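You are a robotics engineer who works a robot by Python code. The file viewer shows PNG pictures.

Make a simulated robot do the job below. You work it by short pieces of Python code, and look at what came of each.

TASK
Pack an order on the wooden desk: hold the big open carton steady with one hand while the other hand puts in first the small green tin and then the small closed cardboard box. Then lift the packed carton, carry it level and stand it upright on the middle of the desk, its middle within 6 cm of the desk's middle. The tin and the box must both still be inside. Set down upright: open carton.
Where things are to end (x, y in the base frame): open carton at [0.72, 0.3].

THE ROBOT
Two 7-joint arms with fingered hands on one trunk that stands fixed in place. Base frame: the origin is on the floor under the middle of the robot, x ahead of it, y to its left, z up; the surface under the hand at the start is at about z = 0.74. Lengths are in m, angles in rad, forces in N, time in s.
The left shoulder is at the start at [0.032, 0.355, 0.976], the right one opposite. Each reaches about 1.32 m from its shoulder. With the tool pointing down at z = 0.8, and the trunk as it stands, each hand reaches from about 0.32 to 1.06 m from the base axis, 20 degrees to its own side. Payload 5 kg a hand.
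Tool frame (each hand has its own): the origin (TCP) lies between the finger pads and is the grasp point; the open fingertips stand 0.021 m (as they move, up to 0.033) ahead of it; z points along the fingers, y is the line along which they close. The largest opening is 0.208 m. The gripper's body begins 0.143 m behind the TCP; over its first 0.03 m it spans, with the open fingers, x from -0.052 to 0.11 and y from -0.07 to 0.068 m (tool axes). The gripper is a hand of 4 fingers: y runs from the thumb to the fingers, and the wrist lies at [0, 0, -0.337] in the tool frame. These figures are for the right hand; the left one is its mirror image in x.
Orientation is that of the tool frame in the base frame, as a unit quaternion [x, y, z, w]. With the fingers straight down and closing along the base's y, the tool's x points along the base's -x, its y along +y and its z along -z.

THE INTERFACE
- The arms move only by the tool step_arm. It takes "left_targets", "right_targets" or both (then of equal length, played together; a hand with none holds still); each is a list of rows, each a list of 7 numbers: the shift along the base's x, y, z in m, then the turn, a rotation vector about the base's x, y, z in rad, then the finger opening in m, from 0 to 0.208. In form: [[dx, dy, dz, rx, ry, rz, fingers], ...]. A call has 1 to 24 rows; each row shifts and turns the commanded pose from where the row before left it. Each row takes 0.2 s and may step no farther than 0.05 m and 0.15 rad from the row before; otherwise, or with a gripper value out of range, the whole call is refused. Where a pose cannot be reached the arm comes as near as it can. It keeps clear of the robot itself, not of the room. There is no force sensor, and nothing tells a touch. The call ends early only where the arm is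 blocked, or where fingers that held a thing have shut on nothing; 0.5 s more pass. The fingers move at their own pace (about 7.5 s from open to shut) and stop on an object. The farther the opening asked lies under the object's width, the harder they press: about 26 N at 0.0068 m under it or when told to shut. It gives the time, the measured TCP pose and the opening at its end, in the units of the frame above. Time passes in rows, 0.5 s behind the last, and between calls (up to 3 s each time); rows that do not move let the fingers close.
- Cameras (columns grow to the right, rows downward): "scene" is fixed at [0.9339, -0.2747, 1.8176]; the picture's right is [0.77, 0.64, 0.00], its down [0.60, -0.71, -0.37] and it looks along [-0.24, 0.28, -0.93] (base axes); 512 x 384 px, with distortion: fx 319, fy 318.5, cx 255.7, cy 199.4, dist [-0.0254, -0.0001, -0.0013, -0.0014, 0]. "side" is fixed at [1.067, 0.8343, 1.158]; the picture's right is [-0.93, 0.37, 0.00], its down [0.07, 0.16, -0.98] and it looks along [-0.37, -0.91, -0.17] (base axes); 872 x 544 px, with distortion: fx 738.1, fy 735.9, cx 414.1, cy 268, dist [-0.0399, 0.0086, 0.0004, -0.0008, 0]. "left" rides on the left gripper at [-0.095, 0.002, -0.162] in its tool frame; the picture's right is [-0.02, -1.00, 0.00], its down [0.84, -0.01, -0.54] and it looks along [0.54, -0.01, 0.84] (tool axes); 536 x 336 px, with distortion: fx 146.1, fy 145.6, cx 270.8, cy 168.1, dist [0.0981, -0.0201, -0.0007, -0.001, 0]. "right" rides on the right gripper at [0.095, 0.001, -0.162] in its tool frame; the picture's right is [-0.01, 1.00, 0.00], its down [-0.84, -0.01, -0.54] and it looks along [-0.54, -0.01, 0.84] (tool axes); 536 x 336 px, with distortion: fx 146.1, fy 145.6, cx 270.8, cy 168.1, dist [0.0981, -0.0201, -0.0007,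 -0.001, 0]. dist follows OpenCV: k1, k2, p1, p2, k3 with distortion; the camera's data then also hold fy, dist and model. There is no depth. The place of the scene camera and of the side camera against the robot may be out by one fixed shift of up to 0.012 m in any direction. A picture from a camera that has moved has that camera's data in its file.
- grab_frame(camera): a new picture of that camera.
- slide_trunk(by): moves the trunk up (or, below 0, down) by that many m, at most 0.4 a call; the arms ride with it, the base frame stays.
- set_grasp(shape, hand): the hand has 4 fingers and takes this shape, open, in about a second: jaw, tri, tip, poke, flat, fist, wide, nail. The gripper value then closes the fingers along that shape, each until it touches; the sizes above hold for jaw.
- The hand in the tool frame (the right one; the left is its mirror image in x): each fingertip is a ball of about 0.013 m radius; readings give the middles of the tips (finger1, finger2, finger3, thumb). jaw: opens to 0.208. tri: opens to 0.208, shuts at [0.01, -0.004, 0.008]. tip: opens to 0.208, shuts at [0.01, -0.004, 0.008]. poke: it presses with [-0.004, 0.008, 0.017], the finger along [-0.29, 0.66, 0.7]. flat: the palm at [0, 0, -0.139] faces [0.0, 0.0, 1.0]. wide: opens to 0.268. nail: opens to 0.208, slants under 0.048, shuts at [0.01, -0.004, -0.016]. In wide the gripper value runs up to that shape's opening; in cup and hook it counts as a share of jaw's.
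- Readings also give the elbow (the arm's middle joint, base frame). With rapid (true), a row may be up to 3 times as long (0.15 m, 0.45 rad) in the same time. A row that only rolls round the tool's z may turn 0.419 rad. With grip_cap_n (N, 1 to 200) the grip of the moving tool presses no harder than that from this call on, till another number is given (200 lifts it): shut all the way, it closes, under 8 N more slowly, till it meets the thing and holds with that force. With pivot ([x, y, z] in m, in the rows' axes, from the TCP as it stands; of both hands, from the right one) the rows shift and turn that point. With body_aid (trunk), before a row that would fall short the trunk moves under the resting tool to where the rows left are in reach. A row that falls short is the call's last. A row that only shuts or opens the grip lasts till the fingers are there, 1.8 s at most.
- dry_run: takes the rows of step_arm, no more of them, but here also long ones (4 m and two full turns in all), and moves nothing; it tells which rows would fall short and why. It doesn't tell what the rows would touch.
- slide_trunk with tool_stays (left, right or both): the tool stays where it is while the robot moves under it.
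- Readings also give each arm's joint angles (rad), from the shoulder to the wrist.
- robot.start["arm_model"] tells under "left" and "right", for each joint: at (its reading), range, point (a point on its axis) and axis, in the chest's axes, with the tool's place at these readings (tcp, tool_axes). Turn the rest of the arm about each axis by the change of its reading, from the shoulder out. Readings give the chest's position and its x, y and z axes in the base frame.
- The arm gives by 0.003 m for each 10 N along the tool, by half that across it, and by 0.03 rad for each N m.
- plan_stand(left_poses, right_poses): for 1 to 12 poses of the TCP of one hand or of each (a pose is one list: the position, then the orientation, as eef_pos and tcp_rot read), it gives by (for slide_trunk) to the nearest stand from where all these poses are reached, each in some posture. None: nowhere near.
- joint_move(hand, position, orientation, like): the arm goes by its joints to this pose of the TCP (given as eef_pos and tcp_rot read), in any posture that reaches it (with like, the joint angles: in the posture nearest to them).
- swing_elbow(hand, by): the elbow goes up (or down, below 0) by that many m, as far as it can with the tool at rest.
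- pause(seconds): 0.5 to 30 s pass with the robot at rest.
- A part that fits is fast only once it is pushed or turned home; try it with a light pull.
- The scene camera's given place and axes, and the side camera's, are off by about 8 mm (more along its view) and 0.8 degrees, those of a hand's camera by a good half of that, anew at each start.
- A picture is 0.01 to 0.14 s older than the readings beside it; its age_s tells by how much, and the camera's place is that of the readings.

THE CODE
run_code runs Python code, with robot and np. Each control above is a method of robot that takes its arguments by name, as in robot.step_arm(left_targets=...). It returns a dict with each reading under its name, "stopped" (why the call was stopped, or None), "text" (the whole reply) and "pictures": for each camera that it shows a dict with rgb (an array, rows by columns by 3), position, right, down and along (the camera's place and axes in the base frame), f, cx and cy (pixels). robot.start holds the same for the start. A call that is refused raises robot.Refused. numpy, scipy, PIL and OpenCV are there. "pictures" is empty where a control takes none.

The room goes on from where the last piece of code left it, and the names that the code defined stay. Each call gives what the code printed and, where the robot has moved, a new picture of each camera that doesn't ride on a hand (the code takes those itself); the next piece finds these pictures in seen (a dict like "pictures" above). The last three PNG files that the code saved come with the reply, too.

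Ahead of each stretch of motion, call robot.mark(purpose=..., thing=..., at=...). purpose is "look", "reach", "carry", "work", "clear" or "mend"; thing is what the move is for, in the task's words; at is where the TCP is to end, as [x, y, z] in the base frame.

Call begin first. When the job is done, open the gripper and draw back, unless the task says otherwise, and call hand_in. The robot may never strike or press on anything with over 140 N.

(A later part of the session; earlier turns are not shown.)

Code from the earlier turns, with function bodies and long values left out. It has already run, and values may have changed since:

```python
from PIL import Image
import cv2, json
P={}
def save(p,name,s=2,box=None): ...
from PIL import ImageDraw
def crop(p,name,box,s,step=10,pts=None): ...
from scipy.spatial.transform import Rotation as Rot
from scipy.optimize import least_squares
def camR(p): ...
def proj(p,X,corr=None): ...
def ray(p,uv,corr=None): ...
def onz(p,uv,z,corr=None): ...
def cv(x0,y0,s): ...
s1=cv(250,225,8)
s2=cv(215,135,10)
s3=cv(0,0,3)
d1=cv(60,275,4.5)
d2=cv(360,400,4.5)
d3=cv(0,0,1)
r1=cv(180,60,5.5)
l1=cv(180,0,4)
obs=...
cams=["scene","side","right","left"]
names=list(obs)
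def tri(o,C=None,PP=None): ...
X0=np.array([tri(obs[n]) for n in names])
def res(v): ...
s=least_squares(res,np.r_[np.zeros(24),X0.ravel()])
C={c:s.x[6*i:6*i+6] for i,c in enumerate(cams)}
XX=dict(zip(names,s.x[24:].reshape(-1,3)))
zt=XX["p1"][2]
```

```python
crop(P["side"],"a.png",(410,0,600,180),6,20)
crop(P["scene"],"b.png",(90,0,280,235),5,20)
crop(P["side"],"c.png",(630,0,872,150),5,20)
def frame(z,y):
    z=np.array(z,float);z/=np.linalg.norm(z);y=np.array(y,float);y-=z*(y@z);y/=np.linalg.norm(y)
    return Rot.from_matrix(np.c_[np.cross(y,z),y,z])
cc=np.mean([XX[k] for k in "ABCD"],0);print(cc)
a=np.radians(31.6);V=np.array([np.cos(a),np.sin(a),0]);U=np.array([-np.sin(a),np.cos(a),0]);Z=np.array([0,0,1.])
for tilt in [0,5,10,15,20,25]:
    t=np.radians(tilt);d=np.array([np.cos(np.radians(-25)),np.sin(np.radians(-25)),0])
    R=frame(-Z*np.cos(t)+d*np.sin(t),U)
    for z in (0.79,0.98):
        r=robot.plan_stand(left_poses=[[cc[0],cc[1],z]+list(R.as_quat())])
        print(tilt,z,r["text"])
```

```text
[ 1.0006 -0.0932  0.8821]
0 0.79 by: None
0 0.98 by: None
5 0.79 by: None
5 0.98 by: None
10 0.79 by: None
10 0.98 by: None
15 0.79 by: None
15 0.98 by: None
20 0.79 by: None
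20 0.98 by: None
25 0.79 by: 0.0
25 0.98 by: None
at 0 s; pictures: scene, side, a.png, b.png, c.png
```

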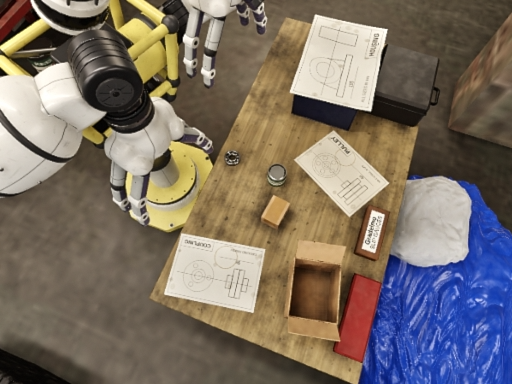

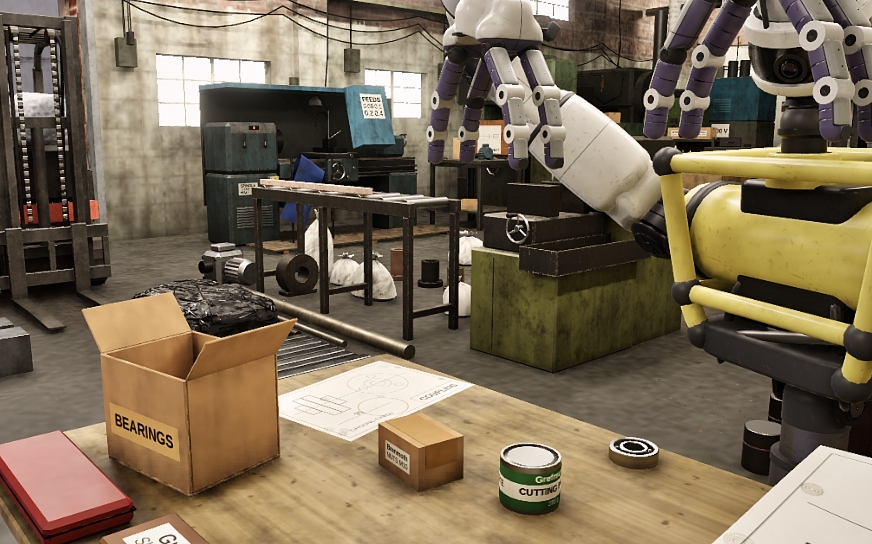

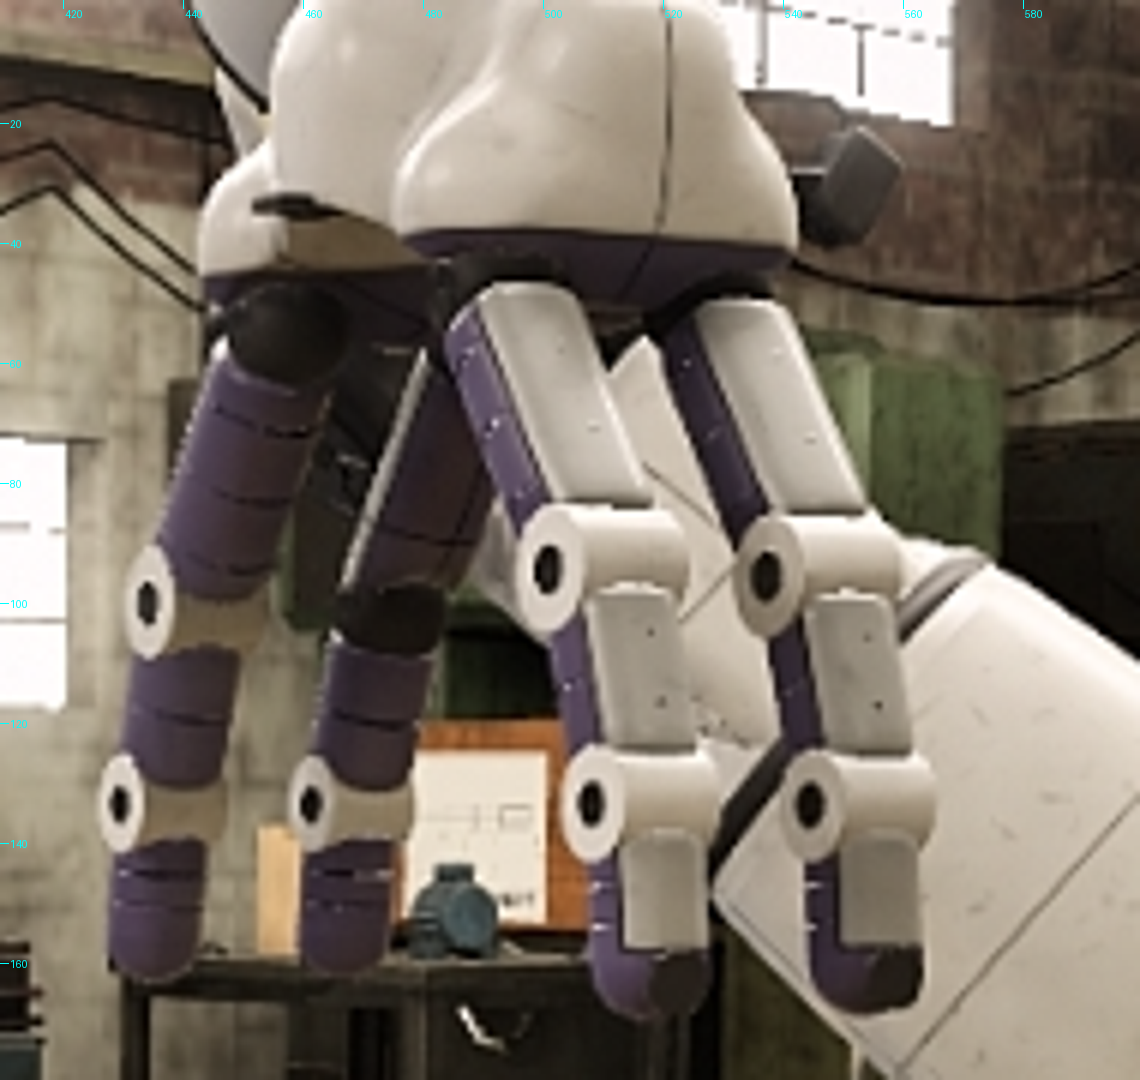

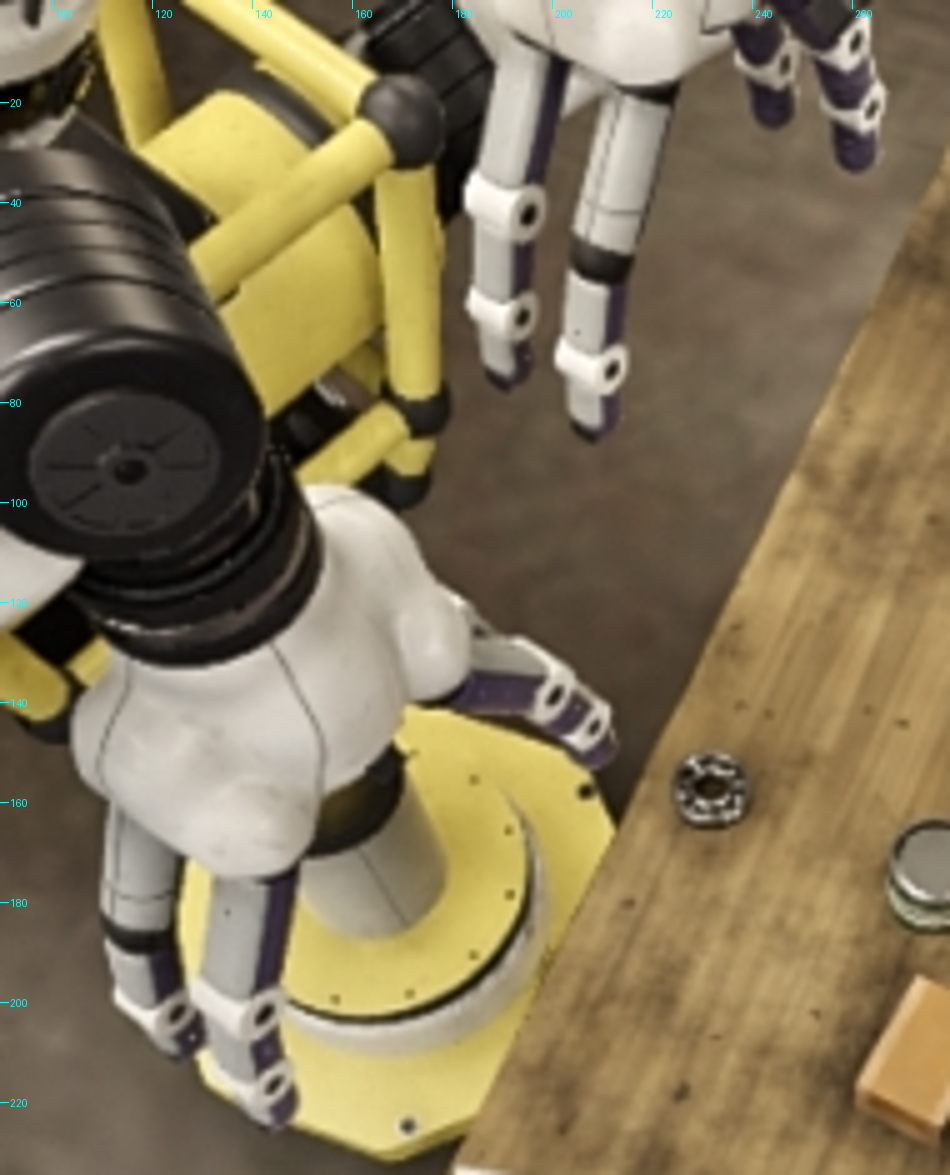

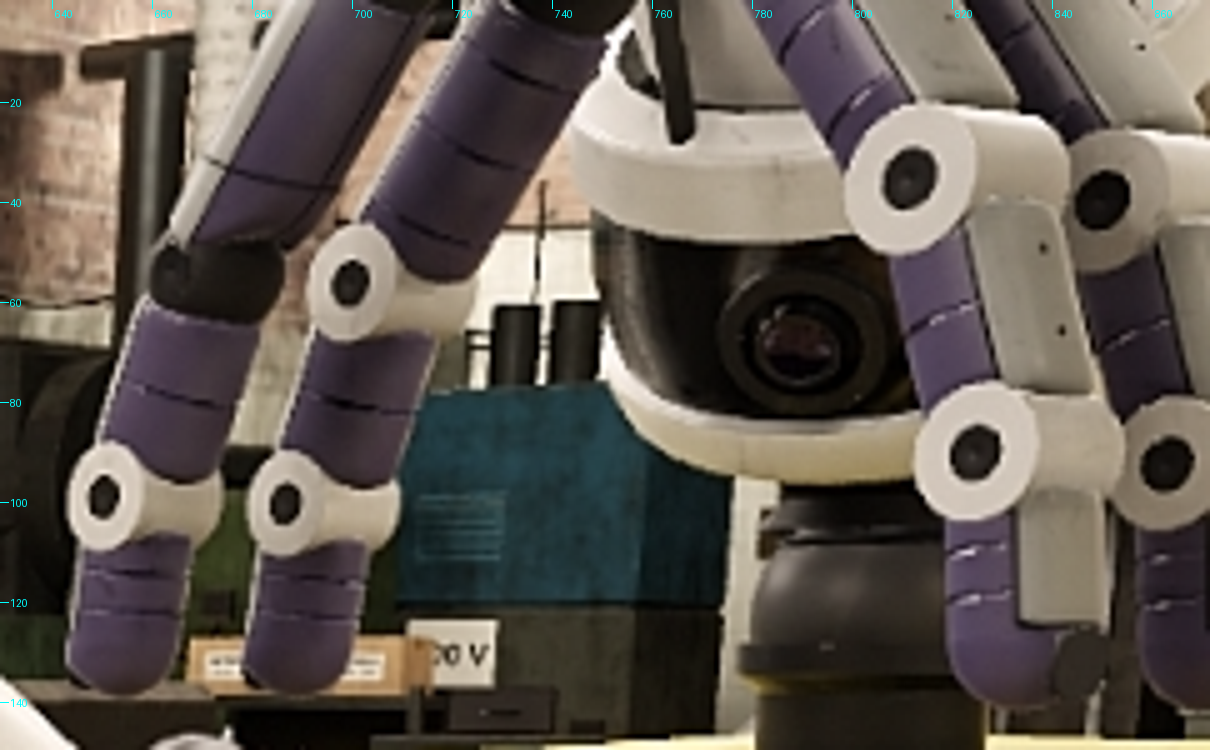

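```python
st=robot.start
def tool_pt(hand,uv,xplane,cam="side",PP=None,st=st):
    o,d=ray((PP or P)[cam],uv,C[cam]);R=Rot.from_quat(st[hand+"_tcp_rot"]);o=R.inv().apply(o-np.array(st[hand+"_eef_pos"]));d=R.inv().apply(d)
    return o+d*(xplane-o[0])/d[0]
e=cv(630,0,5)
for n,uv,x in [("mid+",e(909,178),-0.045),("dist+",e(975,452),-0.045),("dist-",e(104,497),-0.045),("mid- 2",e(350,282),0.013),("dist- 2",e(286,502),0.013),("mid+2",e(1103,199),0.013),("dist+2",e(1166,463),0.013),("tip+",e(1015,645),-0.029),("tip-",e(123,640),-0.029)]:
    print(n,tool_pt("left",uv,x))
e=cv(410,0,6)
for n,uv,x in [("mid+",e(547,570),-0.045),("dist+",e(591,803),-0.045),("dist-",e(121,803),-0.045),("mid-",e(148,602),-0.045),("base-",e(288,330),-0.029),("tip+",e(650,965),-0.029),("tip-",e(155,935),-0.029)]:
    print(n,tool_pt("right",uv,x))
for tilt in [0,3,6,9,12,15]:
    t=np.radians(tilt);d=np.array([np.cos(np.radians(15)),np.sin(np.radians(15)),0])
    R=frame(-Z*np.cos(t)+d*np.sin(t),U)
    out=[]
    for z in (0.79,0.88,0.98):
        r=robot.plan_stand(right_poses=[[cc[0],cc[1],z]+list(R.as_quat())]);out.append(r["text"])
    print(tilt,out)
# housing paper
print(tri(dict(scene=s3(870,277),left=(105/2,221/2),side=(820,446)),C))
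print(tri(dict(scene=s3(1115,335),right=(944/2,397/2)),C))
```

```text
mid+ [-0.045   0.0959 -0.0815]
dist+ [-0.045   0.1145 -0.0298]
dist- [-0.045  -0.1118 -0.0297]
mid- 2 [ 0.013  -0.0935 -0.0815]
dist- 2 [ 0.013  -0.1097 -0.03  ]
mid+2 [ 0.013   0.0969 -0.0814]
dist+2 [ 0.013   0.1149 -0.0297]
tip+ [-0.029   0.1153  0.0058]
tip- [-0.029  -0.1194  0.0041]
mid+ [-0.045   0.0934 -0.0786]
dist+ [-0.045   0.113  -0.0273]
dist- [-0.045  -0.1106 -0.0273]
mid- [-0.045 -0.096 -0.079]
base- [-0.029  -0.0521 -0.1447]
tip+ [-0.029   0.114   0.0084]
tip- [-0.029  -0.121   0.0079]
0 ['by: None', 'by: None', 'by: None']
3 ['by: None', 'by: None', 'by: None']
6 ['by: None', 'by: None', 'by: None']
9 ['by: None', 'by: None', 'by: None']
12 ['by: None', 'by: None', 'by: None']
15 ['by: 0.0', 'by: 0.2', 'by: None']
[0.4989 0.4468 0.965 ]
[0.7901 0.5259 0.8888]
at 0 s; pictures: scene, side
```

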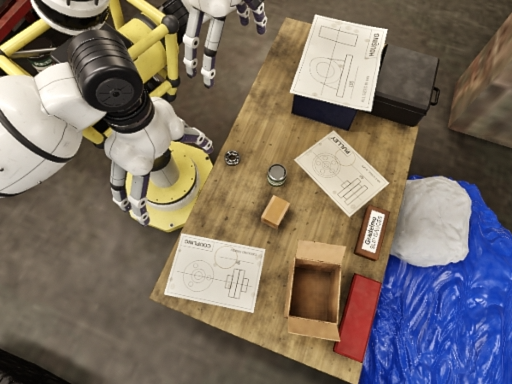

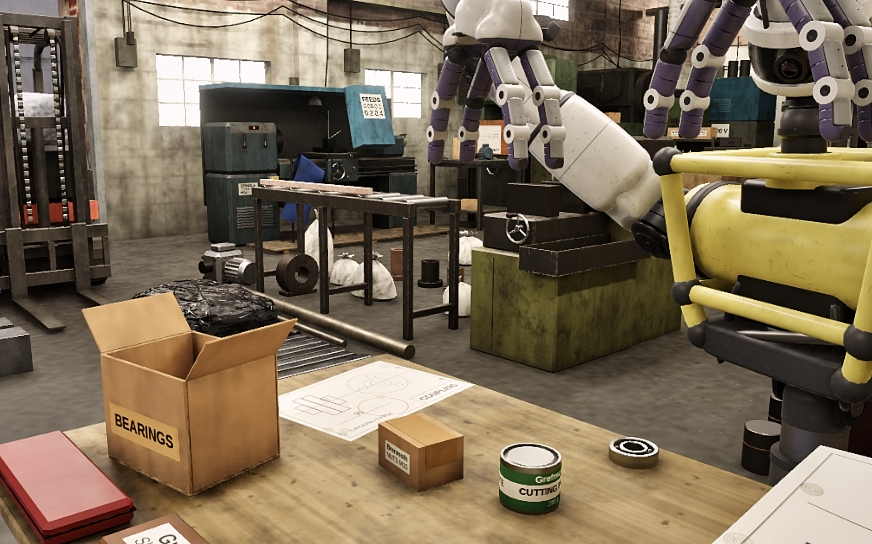

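```python
def pose(st,h): return np.array(st[h+"_eef_pos"],float),Rot.from_quat(st[h+"_tcp_rot"])
def longrows(p0,R0,wps,w=0.2):
    rows=[]
    for p,R in wps:
        rows.append(list(np.array(p)-p0)+list((R*R0.inv()).as_rotvec())+[w]);p0=np.array(p);R0=R
    return rows
def lean(tilt,az,y):
    t=np.radians(tilt);d=np.array([np.cos(np.radians(az)),np.sin(np.radians(az)),0])
    return frame(-Z*np.cos(t)+d*np.sin(t),y)
for h,az in (("right",15),("left",-25)):
  for tilt in (0,8,16):
    R=lean(tilt,az,U)
    p0,R0=pose(st,h)
    r=robot.dry_run(**{h+"_targets":longrows(p0,R0,[([0.8,0,0.98],R),([cc[0],cc[1],0.98],R)])})
    print(h,tilt,'hi',r["text"])
    r=robot.dry_run(**{h+"_targets":longrows(p0,R0,[([0.8,0,0.79],R),([cc[0],cc[1],0.79],R)])})
    print(h,tilt,'lo',r["text"])
print(r.keys())
```

```text
right 0 hi right hand would fall short: row 2 (row 2: the arm is stretched; short by 0.11 m and 0.0 rad; no clear posture reaches the last pose from here; it does with the tool turned by [0.279, -0.454, 0.0] rad about the base axes; with body_aid the robot looks for a place from which the rows are in reach)
right fingertips at the last pose, as now bent (base frame): [[0.915, -0.01, 0.969], [0.965, 0.021, 0.969], [1.087, -0.176, 0.969], [1.038, -0.208, 0.97]]
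right 0 lo right hand would fall short: row 2 (row 2: the arm is stretched; short by 0.043 m and 0.0 rad; no clear posture reaches the last pose from here; it does with the tool turned by [0.279, -0.454, 0.0] rad about the base axes; with body_aid the robot looks for a place from which the rows are in reach)
right fingertips at the last pose, as now bent (base frame): [[0.915, -0.01, 0.779], [0.965, 0.021, 0.779], [1.087, -0.176, 0.779], [1.038, -0.208, 0.78]]
right 8 hi right hand would fall short: row 2 (row 2: the arm is stretched; short by 0.044 m and 0.0 rad; the last pose is in reach with the trunk moved by 0.2 m; with body_aid the robot looks for a place from which the rows are in reach)
right fingertips at the last pose, as now bent (base frame): [[0.917, -0.009, 0.961], [0.966, 0.021, 0.969], [1.087, -0.177, 0.978], [1.038, -0.208, 0.971]]
right 8 lo every row is in reach
right fingertips at the last pose, as now bent (base frame): [[0.917, -0.009, 0.771], [0.966, 0.021, 0.779], [1.087, -0.177, 0.788], [1.038, -0.208, 0.781]]
right 16 hi every row is in reach
right fingertips at the last pose, as now bent (base frame): [[0.921, -0.007, 0.953], [0.968, 0.022, 0.969], [1.086, -0.177, 0.986], [1.038, -0.208, 0.972]]
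right 16 lo every row is in reach
right fingertips at the last pose, as now bent (base frame): [[0.921, -0.007, 0.763], [0.968, 0.022, 0.779], [1.086, -0.177, 0.796], [1.038, -0.208, 0.782]]
left 0 hi left hand would fall short: row 2 (row 2: the arm is stretched; short by 0.152 m and 0.0 rad; no clear posture reaches the last pose from here; with body_aid the robot looks for a place from which the rows are in reach)
left fingertips at the last pose, as now bent (base frame): [[0.964, 0.022, 0.972], [0.915, -0.009, 0.972], [1.038, -0.208, 0.973], [1.087, -0.177, 0.973]]
left 0 lo left hand would fall short: row 2 (row 2: the arm would meet the robot's body; short by 0.101 m and 0.0 rad; no clear posture reaches the last pose from here; it does with the tool turned by [-0.122, -0.506, 0.0] rad about the base axes; with body_aid the robot looks for a place from which the rows are in reach)
left fingertips at the last pose, as now bent (base frame): [[0.964, 0.022, 0.782], [0.915, -0.009, 0.782], [1.038, -0.208, 0.783], [1.087, -0.177, 0.783]]
left 8 hi left hand would fall short: row 2 (row 2: the arm would meet the robot's body; short by 0.104 m and 0.0 rad; no clear posture reaches the last pose from here; it does with the tool turned by [-0.122, -0.506, 0.017] rad about the base axes; with body_aid the robot looks for a place from which the rows are in reach)
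left fingertips at the last pose, as now bent (base frame): [[0.966, 0.021, 0.961], [0.917, -0.009, 0.957], [1.037, -0.208, 0.984], [1.087, -0.178, 0.988]]
left 8 lo left hand would fall short: row 2 (row 2: the arm is stretched; short by 0.054 m and 0.0 rad; no clear posture reaches the last pose from here; it does with the tool turned by [-0.436, -0.279, -0.035] rad about the base axes; with body_aid the robot looks for a place from which the rows are in reach)
left fingertips at the last pose, as now bent (base frame): [[0.966, 0.021, 0.771], [0.917, -0.009, 0.767], [1.037, -0.208, 0.794], [1.087, -0.178, 0.798]]
left 16 hi left hand would fall short: row 2 (row 2: the arm is stretched; short by 0.054 m and 0.0 rad; no clear posture reaches the last pose from here; it does with the tool turned by [-0.436, -0.279, -0.087] rad about the base axes; with body_aid the robot looks for a place from which the rows are in reach)
left fingertips at the last pose, as now bent (base frame): [[0.971, 0.02, 0.951], [0.922, -0.01, 0.942], [1.035, -0.208, 0.995], [1.083, -0.178, 1.004]]
left 16 lo left hand would fall short: row 2 (row 2: the arm would meet the robot's body; short by 0.004 m and 0.0 rad; no clear posture reaches the last pose from here; it does with the tool turned by [-0.07, -0.244, 0.017] rad about the base axes; with body_aid the robot looks for a place from which the rows are in reach)
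left fingertips at the last pose, as now bent (base frame): [[0.971, 0.02, 0.761], [0.922, -0.01, 0.752], [1.035, -0.208, 0.805], [1.083, -0.178, 0.814]]
dict_keys(['stopped', 'text', 'left hand would fall short', 'left fingertips at the last pose, as now bent (base frame)', 'pictures'])
at 0 s; pictures: scene, side
```

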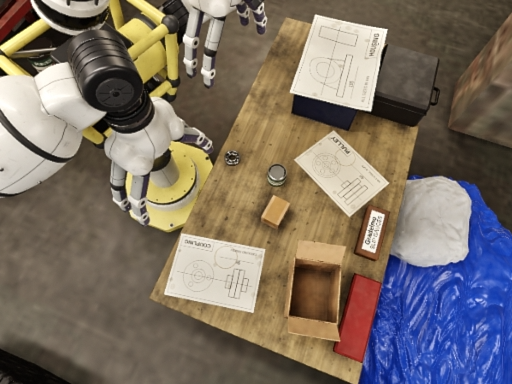

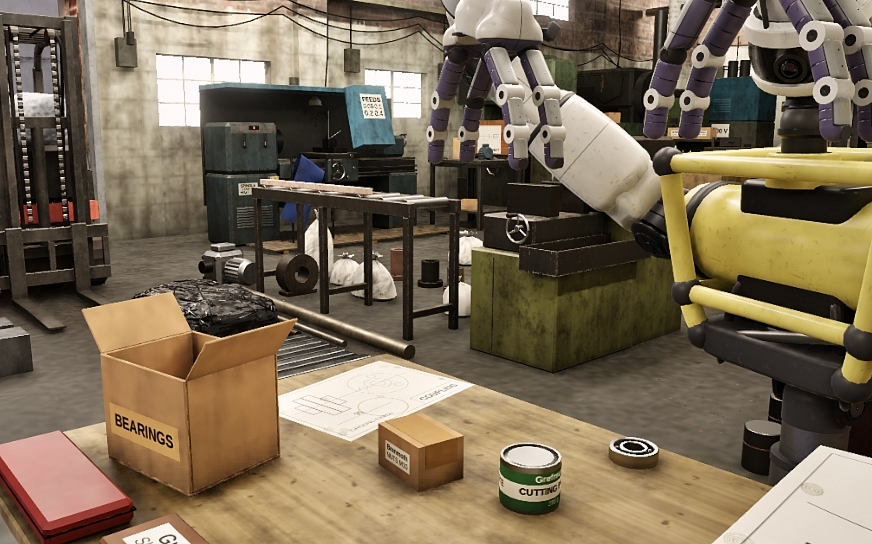

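```python
from scipy.spatial.transform import Slerp, RotationSpline
from scipy.interpolate import CubicSpline, PchipInterpolator
S=dict(robot.start)
CMD={h:list(pose(S,h))+[0.208] for h in("left","right")}
c0=np.array([cc[0],cc[1],0.])
def cf(v,u,z): return c0+V*v+U*u+Z*z
def path(h,wps,n,ease=True):
    # wps: list of (p,R,w); smooth path from commanded pose, n samples
    pts=[tuple(CMD[h])]+list(wps)
    ps=np.array([np.array(p[0],float) for p in pts]);Rs=Rot.concatenate([p[1] for p in pts]);ws=[p[2] for p in pts]
    d=[max(np.linalg.norm(ps[i+1]-ps[i])/0.05,(Rs[i+1]*Rs[i].inv()).magnitude()/0.15,1e-3) for i in range(len(pts)-1)]
    t=np.r_[0,np.cumsum(d)];t/=t[-1]
    s=np.arange(1,n+1)/n
    if ease:
        k=np.minimum(1,np.minimum(np.arange(n)+0.7,n-np.arange(n)-0.3)/max(1,min(4,n/3)));s=np.cumsum(k)/k.sum()
    s=np.clip(s,0,1)
    return PchipInterpolator(t,ps)(s),Slerp(t,Rs)(s),np.interp(s,t,ws)
def torows(h,pp):
    p0,R0,_=CMD[h];rows=[]
    for p,R,w in zip(*pp):
        rows.append([float(x) for x in list(p-p0)+list((R*R0.inv()).as_rotvec())+[w]]);p0,R0=p,R
    return rows
def go(n,left=None,right=None,dry=False,ease=True,**kw):
    global S
    a={};pp={}
    for h,w in(("left",left),("right",right)):
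        if w is not None: pp[h]=path(h,w,n,ease);a[h+"_targets"]=torows(h,pp[h])
    if dry:
        for k,r in a.items():
            r=np.array(r);print(k,"max step",np.linalg.norm(r[:,:3],axis=1).max(),np.linalg.norm(r[:,3:6],axis=1).max())
        r=robot.dry_run(**a);print(r["text"]);return r
    r=robot.step_arm(**a,**kw);S=r
    for h in pp: CMD[h]=[pp[h][0][-1],pp[h][1][-1],pp[h][2][-1]]
    print(r["text"]);print("stopped:",r["stopped"])
    for h in("left","right"):
        p,R=pose(r,h);print(h,"err",p-CMD[h][0],(R*CMD[h][1].inv()).as_rotvec())
    return r
Rg=lean(70,31.6,U)
Rw=[(cf(-0.14,0,0.86),Rg,0.208)]
Lw=[([0.62,0.175,0.98],lean(0,0,U),0.075)]
r=go(24,left=Lw,right=Rw,dry=True)
if "every row is in reach" in r["text"]:
    robot.mark(purpose="reach",thing="big open carton",at=[float(x) for x in Rw[0][0]])
    go(24,left=Lw,right=Rw)
```

```text
left_targets max step 0.013507513714927076 0.023406069209919115
right_targets max step 0.020860666057365463 0.0637523724202858
every row is in reach
left fingertips at the last pose, as now bent (base frame): [[0.583, 0.291, 0.973], [0.534, 0.26, 0.973], [0.657, 0.061, 0.973], [0.706, 0.091, 0.973]]
right fingertips at the last pose, as now bent (base frame): [[0.819, -0.068, 0.828], [0.836, -0.057, 0.882], [0.958, -0.255, 0.883], [0.941, -0.267, 0.829]]
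clock: 5.5
left_eef_pos: [0.6212, 0.1768, 0.9803]
left_tcp_rot: [-0.273, 0.962, 0.0, 0.0]
left_gripper_width: 0.0754
left_shape: jaw
left_fingertips: [[-0.0296, 0.0504, 0.0082], [0.0287, 0.0505, 0.0076], [0.0291, -0.0497, 0.0086], [-0.0289, -0.0503, 0.0075]]
left_joint angles: [2.316, 0.534, -1.808, 1.702, -0.965, 1.635, 0.098]
left_elbow: [0.3867, 0.5834, 1.268]
right_eef_pos: [0.8806, -0.1652, 0.8583]
right_tcp_rot: [-0.223, 0.789, 0.156, 0.551]
right_gripper_width: 0.2079
right_shape: jaw
right_fingertips: [[0.0288, 0.1162, 0.0088], [-0.0288, 0.1159, 0.0093], [-0.0286, -0.1161, 0.009], [0.0288, -0.117, 0.0071]]
right_joint angles: [1.67, 0.916, -1.644, 2.035, -2.571, 0.635, 2.702]
right_elbow: [0.3712, -0.7355, 0.9938]
left joints allow a turn about the tool's z of: [3.142, -3.316]
right joints allow a turn about the tool's z of: [1.92, -6.283]
trunk travel left (down, up): [-0.354, 0.267]
chest position: [0.0119, 0.0007, 0.9774]
chest axes: [[0.999, 0.0, -0.0453], [0.0, 1.0, 0.0], [0.0453, 0.0, 0.999]]
stopped: None
left err [0.0012 0.0018 0.0003] [0.     0.     0.0015]
right err [-0.0008  0.0014 -0.0017] [-0.0009  0.0022 -0.0003]
at 5 s; pictures: scene, side
```

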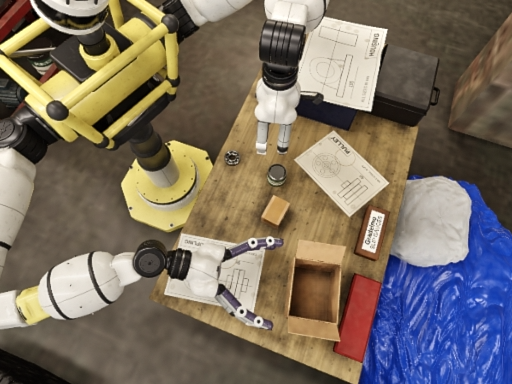

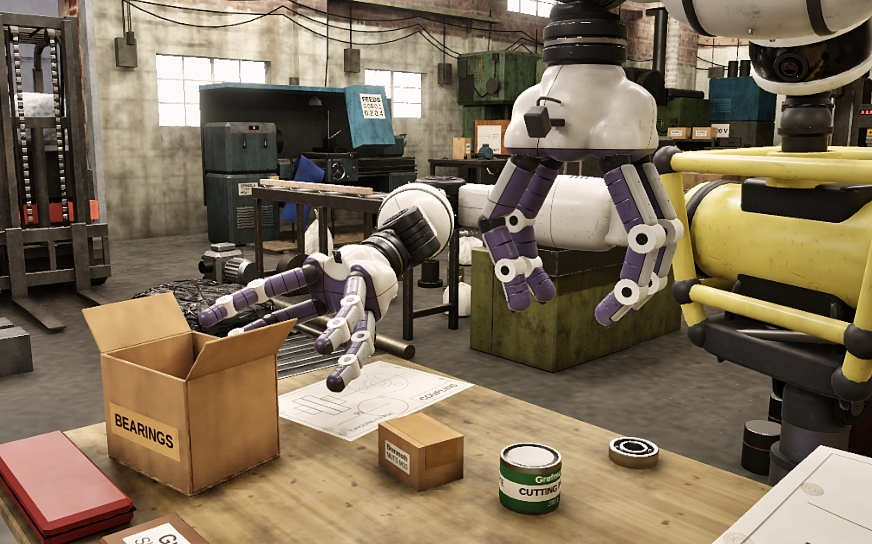

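```python
def grab():
    return {c:robot.grab_frame(camera=c)["pictures"][c] for c in ["scene","side","left","right"]}
P1=grab();S1=S
crop(P1["side"],"a.png",(465,50,705,340),4.5,20)
crop(P1["left"],"b.png",(0,0,536,336),2.5,20)
crop(P1["right"],"c.png",(0,0,536,336),2.5,20,pts=proj(P1["right"],np.array([XX[k] for k in ["A","D","A0","D0","Af","Df"]]),C["right"]))
```

```text
at 5 s; pictures: a.png, b.png, c.png
```

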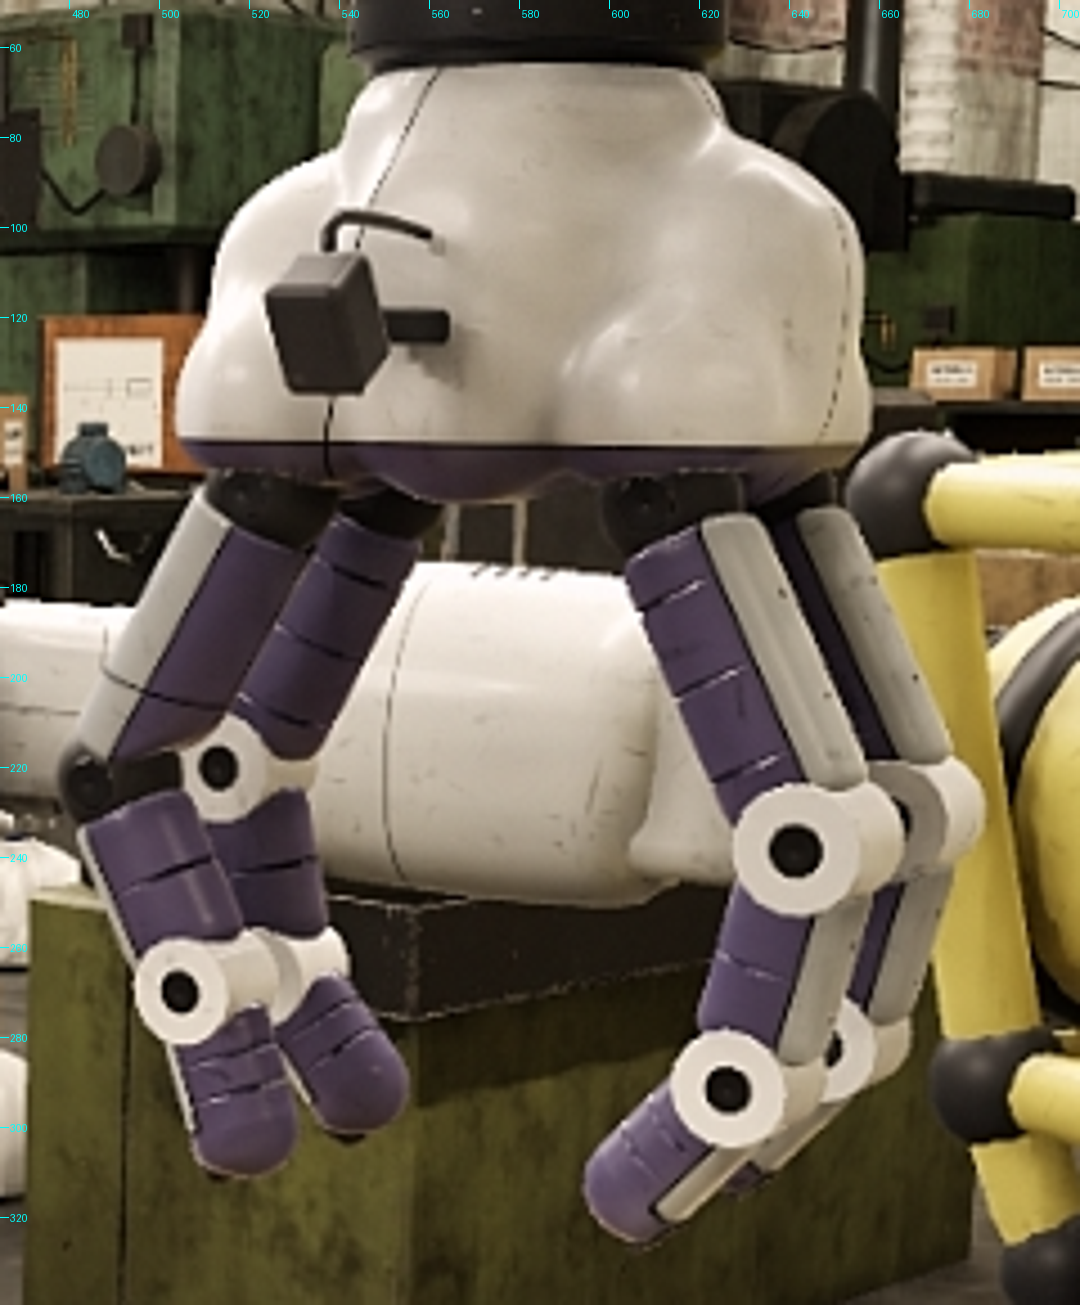

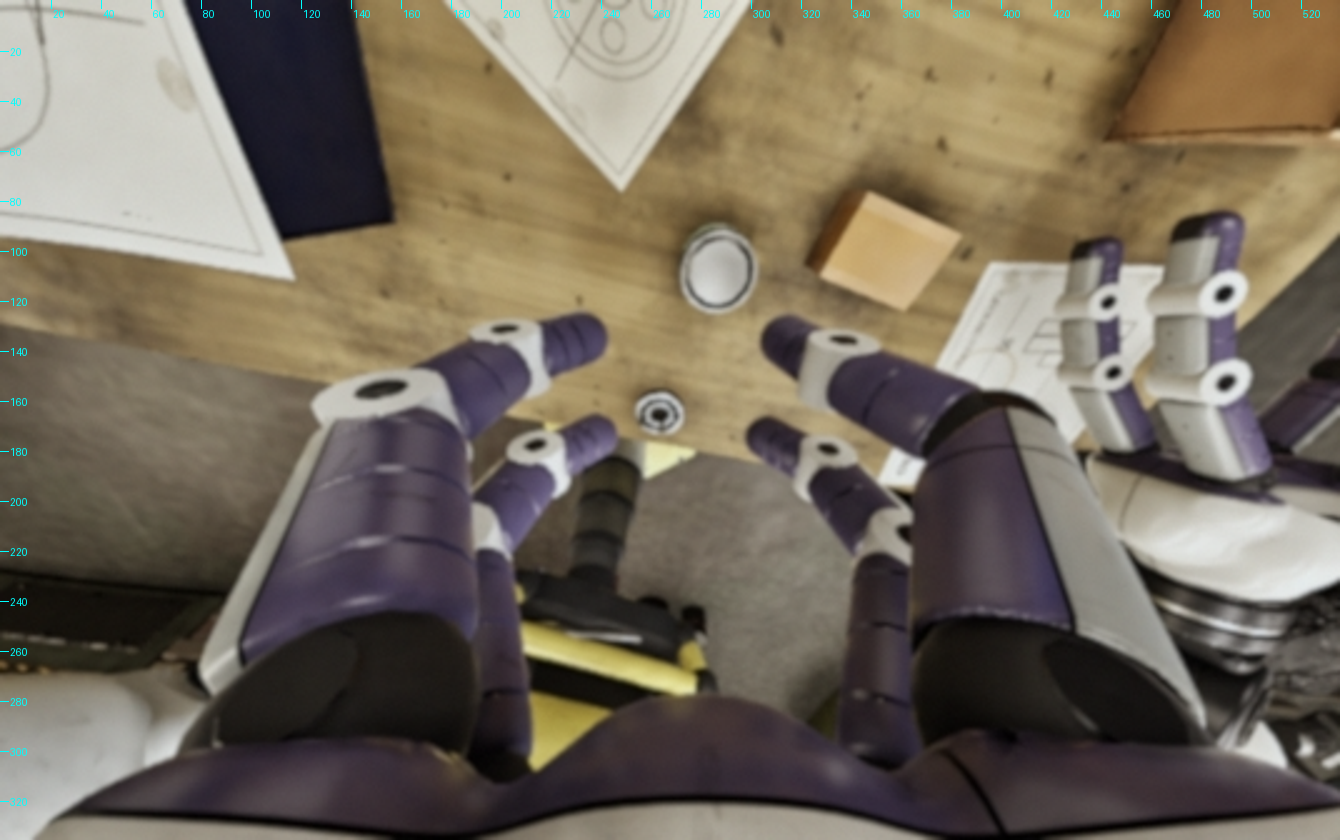

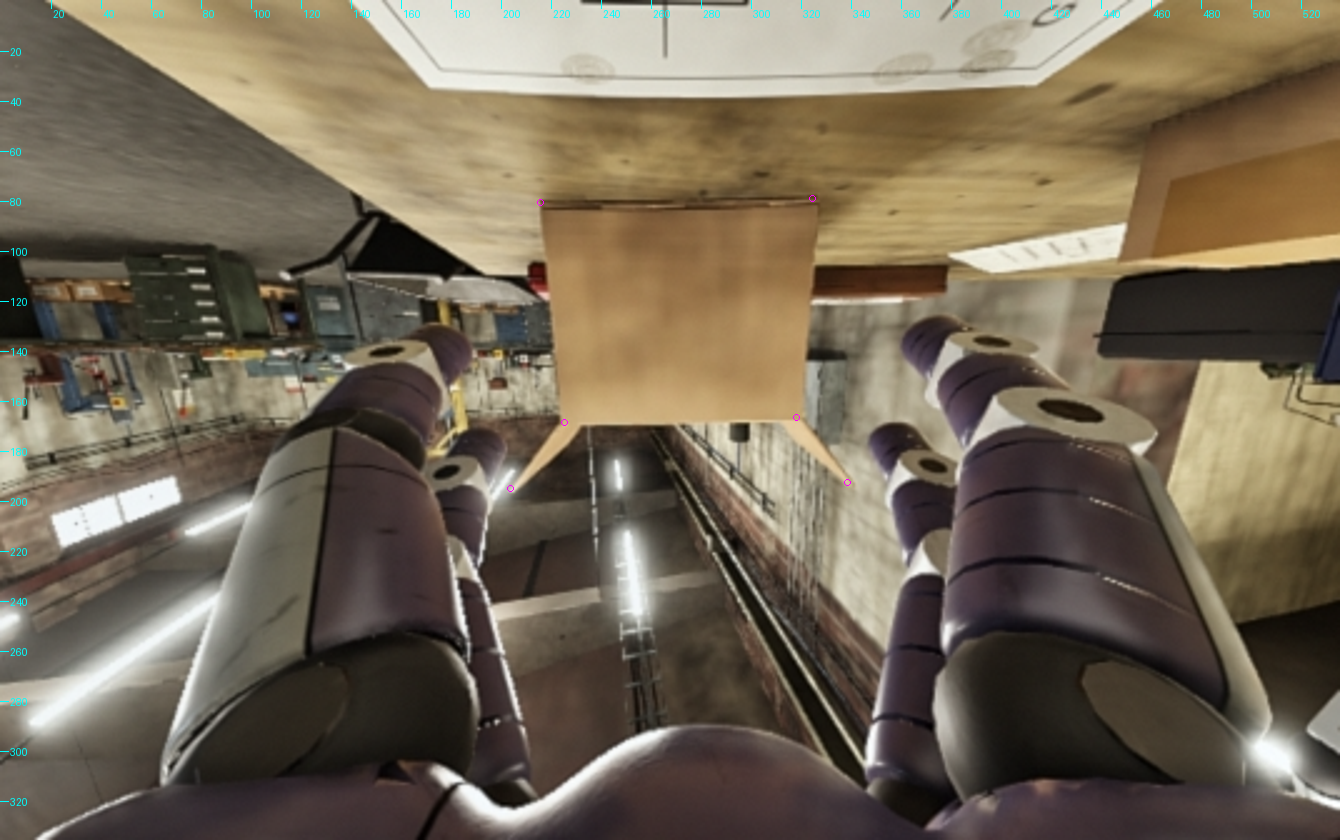

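```python
e=cv(465,50,4.5)
h=cv(0,0,2.5)
views={c:(P[c],c) for c in cams};views["left1"]=(P1["left"],"left");views["right1"]=(P1["right"],"right")
obs["A0"].update(right1=h(819,201),left1=h(1108,139));obs["D0"].update(right1=h(541,205))
obs["A"].update(right1=h(801,419));obs["D"].update(right1=h(563,424))
obs["p2"].update(right1=h(1036,86),left1=h(991,262));obs["p3"].update(right1=h(429,88))
obs["tin"].update(left1=h(718,271));obs["brg"].update(left1=h(660,414))
obs["b1"].update(left1=h(820,275));obs["b2"].update(left1=h(868,190));obs["b3"].update(left1=h(963,234));obs["b4"].update(left1=h(906,311))
obs["pu1"]=dict(scene=s2(788,246),left1=h(622,193))
names=list(obs)
e0=cv(630,0,5);e1=cv(410,0,6)
def tw(st,hand,p): a,R=pose(st,hand);return a+R.apply(p)
def res(v):
    C={c:v[6*i:6*i+6] for i,c in enumerate(cams)};hw,my,mz,dy,dz,my0,mz0,dy0,dz0=v[24:33];X=v[33:].reshape(-1,3);r=[]
    for n,x in zip(names,X):
        for c,uv in obs[n].items(): r+=list((proj(views[c][0],x,C[views[c][1]])[0]-uv)/0.5)
    for c in cams:
        k=1 if c in("scene","side") else 0.5
        r+=list(C[c][:3]/(0.008*k))+list(C[c][3:]/(0.01*k))
    for grp in (["A0","D0","p1","p2","p3","p4","k1","pu1"],"ABCD",["b1","b2","b3","b4"]):
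        zs=[X[names.index(n)][2] for n in grp];r+=list((np.array(zs)-np.mean(zs))/0.001)
    for a,b in(("A","A0"),("D","D0")): r+=list((X[names.index(a)]-X[names.index(b)])[:2]/0.001)
    xa,xb=-0.029-hw,0.029-hw
    for st_,hand,p,uv,sg in [(S1,"left",(xa,my,mz),e(796,851),.7),(S1,"left",(xa,dy,dz),e(728,1089),.7),(S1,"left",(xa,-dy,dz),e(180,991),.7),(S1,"left",(xb,-my,mz),e(218,766),.7),(S1,"left",(-.029,.0504,.008),e(640,1188),1),(S1,"left",(-.029,-.0503,.008),e(245,1127),1),(S1,"left",(.029,-.05,.008),e(358,1084),1),
        (st,"left",(xa,my0,mz0),e0(909,178),.7),(st,"left",(xa,dy0,dz0),e0(975,452),.7),(st,"left",(xa,-dy0,dz0),e0(104,497),.7),(st,"left",(xb,-my0,mz0),e0(350,282),.7),(st,"left",(xb,-dy0,dz0),e0(286,502),.7),(st,"left",(xb,my0,mz0),e0(1103,199),.7),(st,"left",(xb,dy0,dz0),e0(1166,463),.7),
        (st,"right",(xa,my0,mz0),e1(547,570),.7),(st,"right",(xa,dy0,dz0),e1(591,803),.7),(st,"right",(xa,-dy0,dz0),e1(121,803),.7),(st,"right",(xa,-my0,mz0),e1(148,602),.7)]:
        r+=list((proj(P["side"],tw(st_,hand,p),C["side"])[0]-uv)/sg)
    for hand,p,uv in [("left",S1["left_fingertips"][0],h(581,338)),("left",S1["left_fingertips"][1],h(596,435)),("left",S1["left_fingertips"][2],h(767,438)),("left",S1["left_fingertips"][3],h(788,341)),
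                      ("right",S1["right_fingertips"][0],h(934,343)),("right",S1["right_fingertips"][1],h(893,445)),("right",S1["right_fingertips"][2],h(481,451)),("right",S1["right_fingertips"][3],h(440,351))]:
        r+=list((proj(P1[hand],tw(S1,hand,p),C[hand])[0]-uv)/0.8)
    return np.array(r)
XX["pu1"]=np.array([0.664,0.2675,0.743])
s=least_squares(res,np.r_[np.concatenate([C[c] for c in cams]),0.016,0.088,-0.07,0.074,-0.02,0.095,-0.08,0.113,-0.028,np.concatenate([XX[n] for n in names])],loss="soft_l1")
C={c:s.x[6*i:6*i+6] for i,c in enumerate(cams)};XX=dict(zip(names,s.x[33:].reshape(-1,3)))
print(s.cost,len(s.fun),np.round(s.fun[-52:],1));print(C);print(s.x[24:33])
for n in names: print(n,XX[n])
for a,b in ["AB","BC","CD","DA",("b1","b2"),("b2","b3"),("b3","b4"),("b4","b1")]:
    d=XX[b]-XX[a];print(a,b,np.linalg.norm(d),np.degrees(np.arctan2(d[1],d[0])))
hw=s.x[24]
for n,uv,x in [("mid top",e(796,783),-0.029-hw),("mid bot",e(796,915),-0.029-hw),("d top",e(728,1031),-0.029-hw),("d bot",e(728,1148),-0.029-hw),("base",e(648,497),-0.045),("thumbmid",e(90,788),-0.041)]:
    print(n,tool_pt("left",uv,x,st=S1))
```

```text
60.58025203470918 250 [  0.2  -0.7  -0.7  -2.6 -11.6   5.5   0.2   1.    1.8  -1.2   0.2  -0.5  -0.5   0.1   0.6   0.3  -0.    0.    0.6   0.6   0.2   0.8  -1.2   1.
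  -0.7   0.2  -0.6  -0.1   1.4  -1.7   0.5  -1.4  -0.5  -0.6   0.8  -0.6  -0.7  -0.4  -1.2   0.1   0.1  -0.8  -0.4   0.3  -0.3   0.2   0.4  -1.4
  -0.1  -2.1  -0.6   0.3]
{'scene': array([-0.0021, -0.0003,  0.0029,  0.0058,  0.0037,  0.0008]), 'side': array([-0.0063,  0.0103,  0.009 ,  0.0034, -0.003 , -0.0008]), 'right': array([-0.0028,  0.0004, -0.0002, -0.0061, -0.0014, -0.0013]), 'left': array([-0.003 , -0.0005, -0.0012,  0.0181,  0.0005,  0.    ])}
[ 0.0131  0.0843 -0.0714  0.0716 -0.0201  0.0947 -0.0775  0.1126 -0.0261]
A [ 0.8958 -0.0603  0.8795]
B [1.0115 0.0093 0.8794]
C [ 1.0996 -0.1321  0.8811]
D [ 0.9831 -0.203   0.8806]
Af [ 0.876  -0.0261  0.9297]
Bf [0.9904 0.0449 0.9315]
Cf [ 1.1191 -0.1693  0.9308]
Df [ 1.0044 -0.2382  0.9315]
A0 [ 0.8961 -0.0597  0.7435]
D0 [ 0.9833 -0.2031  0.7433]
b1 [0.7042 0.0826 0.7953]
b2 [0.7674 0.0957 0.7954]
b3 [0.7853 0.0068 0.7947]
b4 [ 0.7221 -0.0077  0.7946]
tin [0.6593 0.1609 0.7952]
brg [0.4792 0.1156 0.7561]
p1 [ 0.5387 -0.2157  0.7413]
p2 [ 0.7974 -0.0721  0.7413]
p3 [ 0.8987 -0.2551  0.742 ]
p4 [ 0.6413 -0.3986  0.742 ]
k1 [ 0.612  -0.4368  0.7424]
pu1 [0.6589 0.2633 0.7423]
A B 0.13506185768007753 31.055604967654055
B C 0.16661551608504446 -58.066329285038606
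C D 0.13644244097935923 -148.67936691687365
D A 0.1672273682478452 121.45811981175467
b1 b2 0.06448531092908621 11.658257164101908
b2 b3 0.09064419886928055 -78.61524715244722
b3 b4 0.06477153203031356 -167.09083301451025
b4 b1 0.09205920050212615 101.22037142761292
mid top [-0.0421  0.0835 -0.0852]
mid bot [-0.0421  0.085  -0.0573]
d top [-0.0421  0.0716 -0.0309]
d bot [-0.0421  0.0729 -0.0054]
base [-0.045   0.0496 -0.1439]
thumbmid [-0.041  -0.088  -0.0718]
at 5 s; pictures: none, as the robot has not moved
```

```python
from scipy.optimize import minimize, brentq
from functools import lru_cache
cc=np.mean([XX[k] for k in "ABCD"],0);c0=np.array([cc[0],cc[1],0.])
a=np.radians(31.5);V=np.array([np.cos(a),np.sin(a),0]);U=np.array([-np.sin(a),np.cos(a),0])
ZT=0.742;ZR=0.880
L1,L2,L3=0.0793,0.053,0.0354;BASE=np.array([0.05,-0.143])
@lru_cache(None)
def finger(ty,tz=0.008):
    def ch(th):
        a=np.array([0,-th,-1.62*th]);return np.cumsum(np.c_[np.sin(a),np.cos(a)]*np.array([[L1],[L2],[L3]]),0)
    d=np.array([ty,tz])-BASE
    th=brentq(lambda t:np.linalg.norm(ch(t)[-1])-np.linalg.norm(d),0,1.5)
    q=ch(th);ph=np.arctan2(d[0],d[1])-np.arctan2(q[-1,0],q[-1,1])
    Rm=np.array([[np.cos(ph),np.sin(ph)],[-np.sin(ph),np.cos(ph)]])
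    return np.vstack([BASE,BASE+q@Rm.T])
for ty in(0.117,0.096,0.05,0.0455,0.0376,0.013): print(ty,finger(ty).ravel())
@lru_cache(None)
def handpts(w,side=-1):
    f=finger(round(w/2+0.013,5));pts=[];rr=[]
    for sx in(-1,1):
        for sy in(-1,1):
            for i,(ra,rb,n) in enumerate([(0.016,0.0145,8),(0.0142,0.013,10),(0.013,0.013,7)]):
                for t in np.linspace(0,1,n):
                    q=f[i]*(1-t)+f[i+1]*t;pts.append([sx*0.029,sy*q[0],q[1]]);rr.append(ra*(1-t)+rb*t)
            pts.append([sx*0.031,sy*0.046,-0.16]);rr.append(0.025)
    pts.append([side*0.095,0,-0.162]);rr.append(0.022)
    return np.array(pts),np.array(rr)
def sdbox(p,c,hs):
    q=np.abs(p-c)-hs;return np.linalg.norm(np.maximum(q,0),axis=1)+np.minimum(q.max(1),0)
def tocf(p): p=np.atleast_2d(p)-c0;return np.c_[p@V,p@U,p[:,2]]
def sdcarton(pw):
    p=tocf(pw);p[:,:2]=np.abs(p[:,:2]);hv,hu,t=0.068,0.0833,0.004;zc=(ZT+ZR)/2;hz=(ZR-ZT)/2
    d=np.minimum(sdbox(p,np.array([hv-t/2,0,zc]),np.array([t/2,hu,hz])),sdbox(p,np.array([0,hu-t/2,zc]),np.array([hv,t/2,hz])))
    d=np.minimum(d,p[:,2]-ZT-0.004)
    fd=np.array([0.041,0.051]);fl=np.linalg.norm(fd);fd/=fl
    q=p[:,1:]-[hu-0.001,ZR];pf=np.c_[p[:,0],q@fd,q@[fd[1],-fd[0]]]
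    return np.minimum(d,sdbox(pf,np.array([0,fl/2,0]),np.array([hv,fl/2,0.002])))
def clear(p,R,w,side=-1):
    q,r=handpts(w,side);return sdcarton(p+R.apply(q))-r
an=np.linspace(0,2*np.pi,24,endpoint=False)
tinp=np.array([[0.0345*np.cos(a),0.0345*np.sin(a),z] for a in an for z in np.linspace(-0.0265,0.0265,4)])
boxp=np.array([[x,y,z] for x in np.linspace(-0.0457,0.0457,7) for y in np.linspace(-0.0324,0.0324,5) for z in np.linspace(-0.0265,0.0265,4)])
def solve(item,off,w,sh,yaw0,ulim=None,mar=0.004,reach=0.972):
    def un(x): return cf(*x[:3]),Rot.from_rotvec(V*x[3]+U*x[4])*Rot.from_rotvec(Z*x[5])*lean(0,0,U)
    def cen(x): p,R=un(x);return tocf(p+R.apply(off))[0]
    def con(x):
        p,R=un(x);wr=p+R.apply([0,0,-0.337]);ip=tocf(p+R.apply(item+off))
        c=[clear(p,R,w)-mar,0.064-0.003-np.abs(ip[:,0]),0.079-0.003-np.abs(ip[:,1]),[reach-np.linalg.norm(wr-sh)]]
        if ulim is not None: c.append([cen(x)[1]-ulim[0],ulim[1]-cen(x)[1]])
        return np.concatenate(c)*100
    best=None
    for k in range(4):
        x0=np.array([0,0,0.92,-0.25,-0.2,np.radians(yaw0)])+np.random.randn(6)*[.005,.005,.005,.1,.1,.1]
        r=minimize(lambda x:cen(x)[2]*100,x0,constraints=dict(type="ineq",fun=con),method="SLSQP",bounds=[(-.06,.06),(-.07,.07),(0.83,1),(-1,1),(-1,1),(np.radians(yaw0)-.7,np.radians(yaw0)+.7)],options=dict(maxiter=100))
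        if con(r.x).min()>-0.03 and (best is None or r.fun<best.fun): best=r
    if best is None: return None
    return best.x[:3],np.degrees(best.x[3:]),cen(best.x),"drop",round(cen(best.x)[2]-0.0265-0.746,3)
sh=np.array([0.02,0.355,1.18])
for nm,item,w in(("tin",tinp,0.056),("box",boxp,0.071)):
    for reach in(2,0.972):
        for yaw in(0,-90):
            for ul in(None,(-1,-0.03),(0.03,1)):
                print(nm,reach,yaw,ul,solve(item,np.array([0,0,0.024]),w,sh,yaw,ul,reach=reach))
```

```text
0.117 [ 0.05   -0.143   0.0941 -0.0771  0.1112 -0.0269  0.117   0.008 ]
0.096 [ 0.05   -0.143   0.0972 -0.0793  0.1033 -0.0266  0.096   0.008 ]
0.05 [ 0.05   -0.143   0.0842 -0.0715  0.0717 -0.0199  0.05    0.008 ]
0.0455 [ 0.05   -0.143   0.082  -0.0704  0.068  -0.0193  0.0455  0.008 ]
0.0376 [ 0.05   -0.143   0.0777 -0.0687  0.0613 -0.0183  0.0376  0.008 ]
0.013 [ 0.05   -0.143   0.0611 -0.0645  0.0385 -0.0166  0.013   0.008 ]
tin 2 0 None (array([-0.0177,  0.0054,  0.8668]), array([ 5.9506,  0.    , -0.    ]), array([-0.0177,  0.0079,  0.843 ]), 'drop', np.float64(0.07))
tin 2 0 (-1, -0.03) (array([ 0.0176, -0.021 ,  0.8738]), array([-21.9851,  -0.    ,   0.    ]), array([ 0.0176, -0.03  ,  0.8515]), 'drop', np.float64(0.079))
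tin 2 0 (0.03, 1) (array([0.0176, 0.021 , 0.8738]), array([21.9851, -0.    , -0.    ]), array([0.0176, 0.03  , 0.8515]), 'drop', np.float64(0.079))
tin 2 -90 None (array([-0.0006, -0.0021,  0.8872]), array([  0.    ,   0.5549, -90.    ]), array([-0.0008, -0.0021,  0.8632]), 'drop', np.float64(0.091))
tin 2 -90 (-1, -0.03) (array([ 0.0028, -0.0333,  0.8875]), array([ -0.    ,  -3.5409, -90.    ]), array([ 0.0043, -0.0333,  0.8636]), 'drop', np.float64(0.091))
tin 2 -90 (0.03, 1) (array([0.0006, 0.0326, 0.8872]), array([ -0.    ,  -0.5549, -90.    ]), array([0.0008, 0.0326, 0.8632]), 'drop', np.float64(0.091))
tin 0.972 0 None (array([-0.0082, -0.0136,  0.8733]), array([-16.5196, -10.0942,   4.6854]), array([-0.0041, -0.0204,  0.8506]), 'drop', np.float64(0.078))
tin 0.972 0 (-1, -0.03) (array([-0.0176, -0.021 ,  0.8752]), array([-21.925 ,  -2.6257,  -0.752 ]), array([-0.0165, -0.03  ,  0.8529]), 'drop', np.float64(0.08))
tin 0.972 0 (0.03, 1) (array([-0.0135,  0.0297,  0.9121]), array([  0.8377, -27.0687,  20.4794]), array([-0.0026,  0.03  ,  0.8908]), 'drop', np.float64(0.118))
tin 0.972 -90 None (array([0.017 , 0.0201, 0.8922]), array([-12.2879, -12.092 , -66.8439]), array([0.022 , 0.015 , 0.8693]), 'drop', np.float64(0.097))
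tin 0.972 -90 (-1, -0.03) (array([ 0.0165, -0.0221,  0.8919]), array([-19.4222, -12.6133, -60.9953]), array([ 0.0217, -0.03  ,  0.8698]), 'drop', np.float64(0.097))
tin 0.972 -90 (0.03, 1) (array([0.0065, 0.0355, 0.8945]), array([-11.2305,  -7.9153, -89.0144]), array([0.0098, 0.0308, 0.8712]), 'drop', np.float64(0.099))
box 2 0 None (array([-0.0014,  0.0012,  0.8764]), array([0.9199, 0.    , 0.    ]), array([-0.0014,  0.0016,  0.8524]), 'drop', np.float64(0.08))
box 2 0 (-1, -0.03) (array([ 0.0007, -0.0207,  0.8818]), array([-22.7685,   0.    ,   0.    ]), array([ 0.0007, -0.03  ,  0.8597]), 'drop', np.float64(0.087))
box 2 0 (0.03, 1) (array([-0.0099,  0.0207,  0.8818]), array([22.7685, -0.    , -0.    ]), array([-0.0099,  0.03  ,  0.8597]), 'drop', np.float64(0.087))
box 2 -90 None (array([ 0.0173, -0.0004,  0.893 ]), array([  0.    , -14.0787, -90.    ]), array([ 0.0231, -0.0004,  0.8697]), 'drop', np.float64(0.097))
box 2 -90 (-1, -0.03) (array([ 0.0173, -0.0303,  0.893 ]), array([  0.    , -14.0785, -90.    ]), array([ 0.0231, -0.0303,  0.8697]), 'drop', np.float64(0.097))
box 2 -90 (0.03, 1) (array([0.0173, 0.0303, 0.893 ]), array([  0.    , -14.0785, -90.    ]), array([0.0231, 0.0303, 0.8697]), 'drop', np.float64(0.097))
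box 0.972 0 None (array([-0.0149, -0.0185,  0.8827]), array([-21.6702,  -2.8342,   1.0412]), array([-0.0138, -0.0274,  0.8604]), 'drop', np.float64(0.088))
box 0.972 0 (-1, -0.03) (array([-0.015 , -0.0206,  0.8825]), array([-23.0871,  -1.4585,   0.7722]), array([-0.0144, -0.03  ,  0.8604]), 'drop', np.float64(0.088))
box 0.972 0 (0.03, 1) (array([-0.0115,  0.0299,  0.9202]), array([  0.2615, -26.2867,  19.714 ]), array([-0.0009,  0.03  ,  0.8987]), 'drop', np.float64(0.126))
box 0.972 -90 None (array([0.011 , 0.0253, 0.8971]), array([-10.4478, -12.4778, -99.2447]), array([0.0161, 0.021 , 0.8741]), 'drop', np.float64(0.102))
box 0.972 -90 (-1, -0.03) (array([-0.0372, -0.0297,  0.9388]), array([ -0.7399, -48.3565, -90.2941]), array([-0.0193, -0.03  ,  0.9228]), 'drop', np.float64(0.15))
box 0.972 -90 (0.03, 1) (array([0.0085, 0.0303, 0.9138]), array([ -0.6816, -27.8152, -90.1622]), array([0.0197, 0.03  , 0.8926]), 'drop', np.float64(0.12))
at 5 s; pictures: none, as the robot has not moved
```

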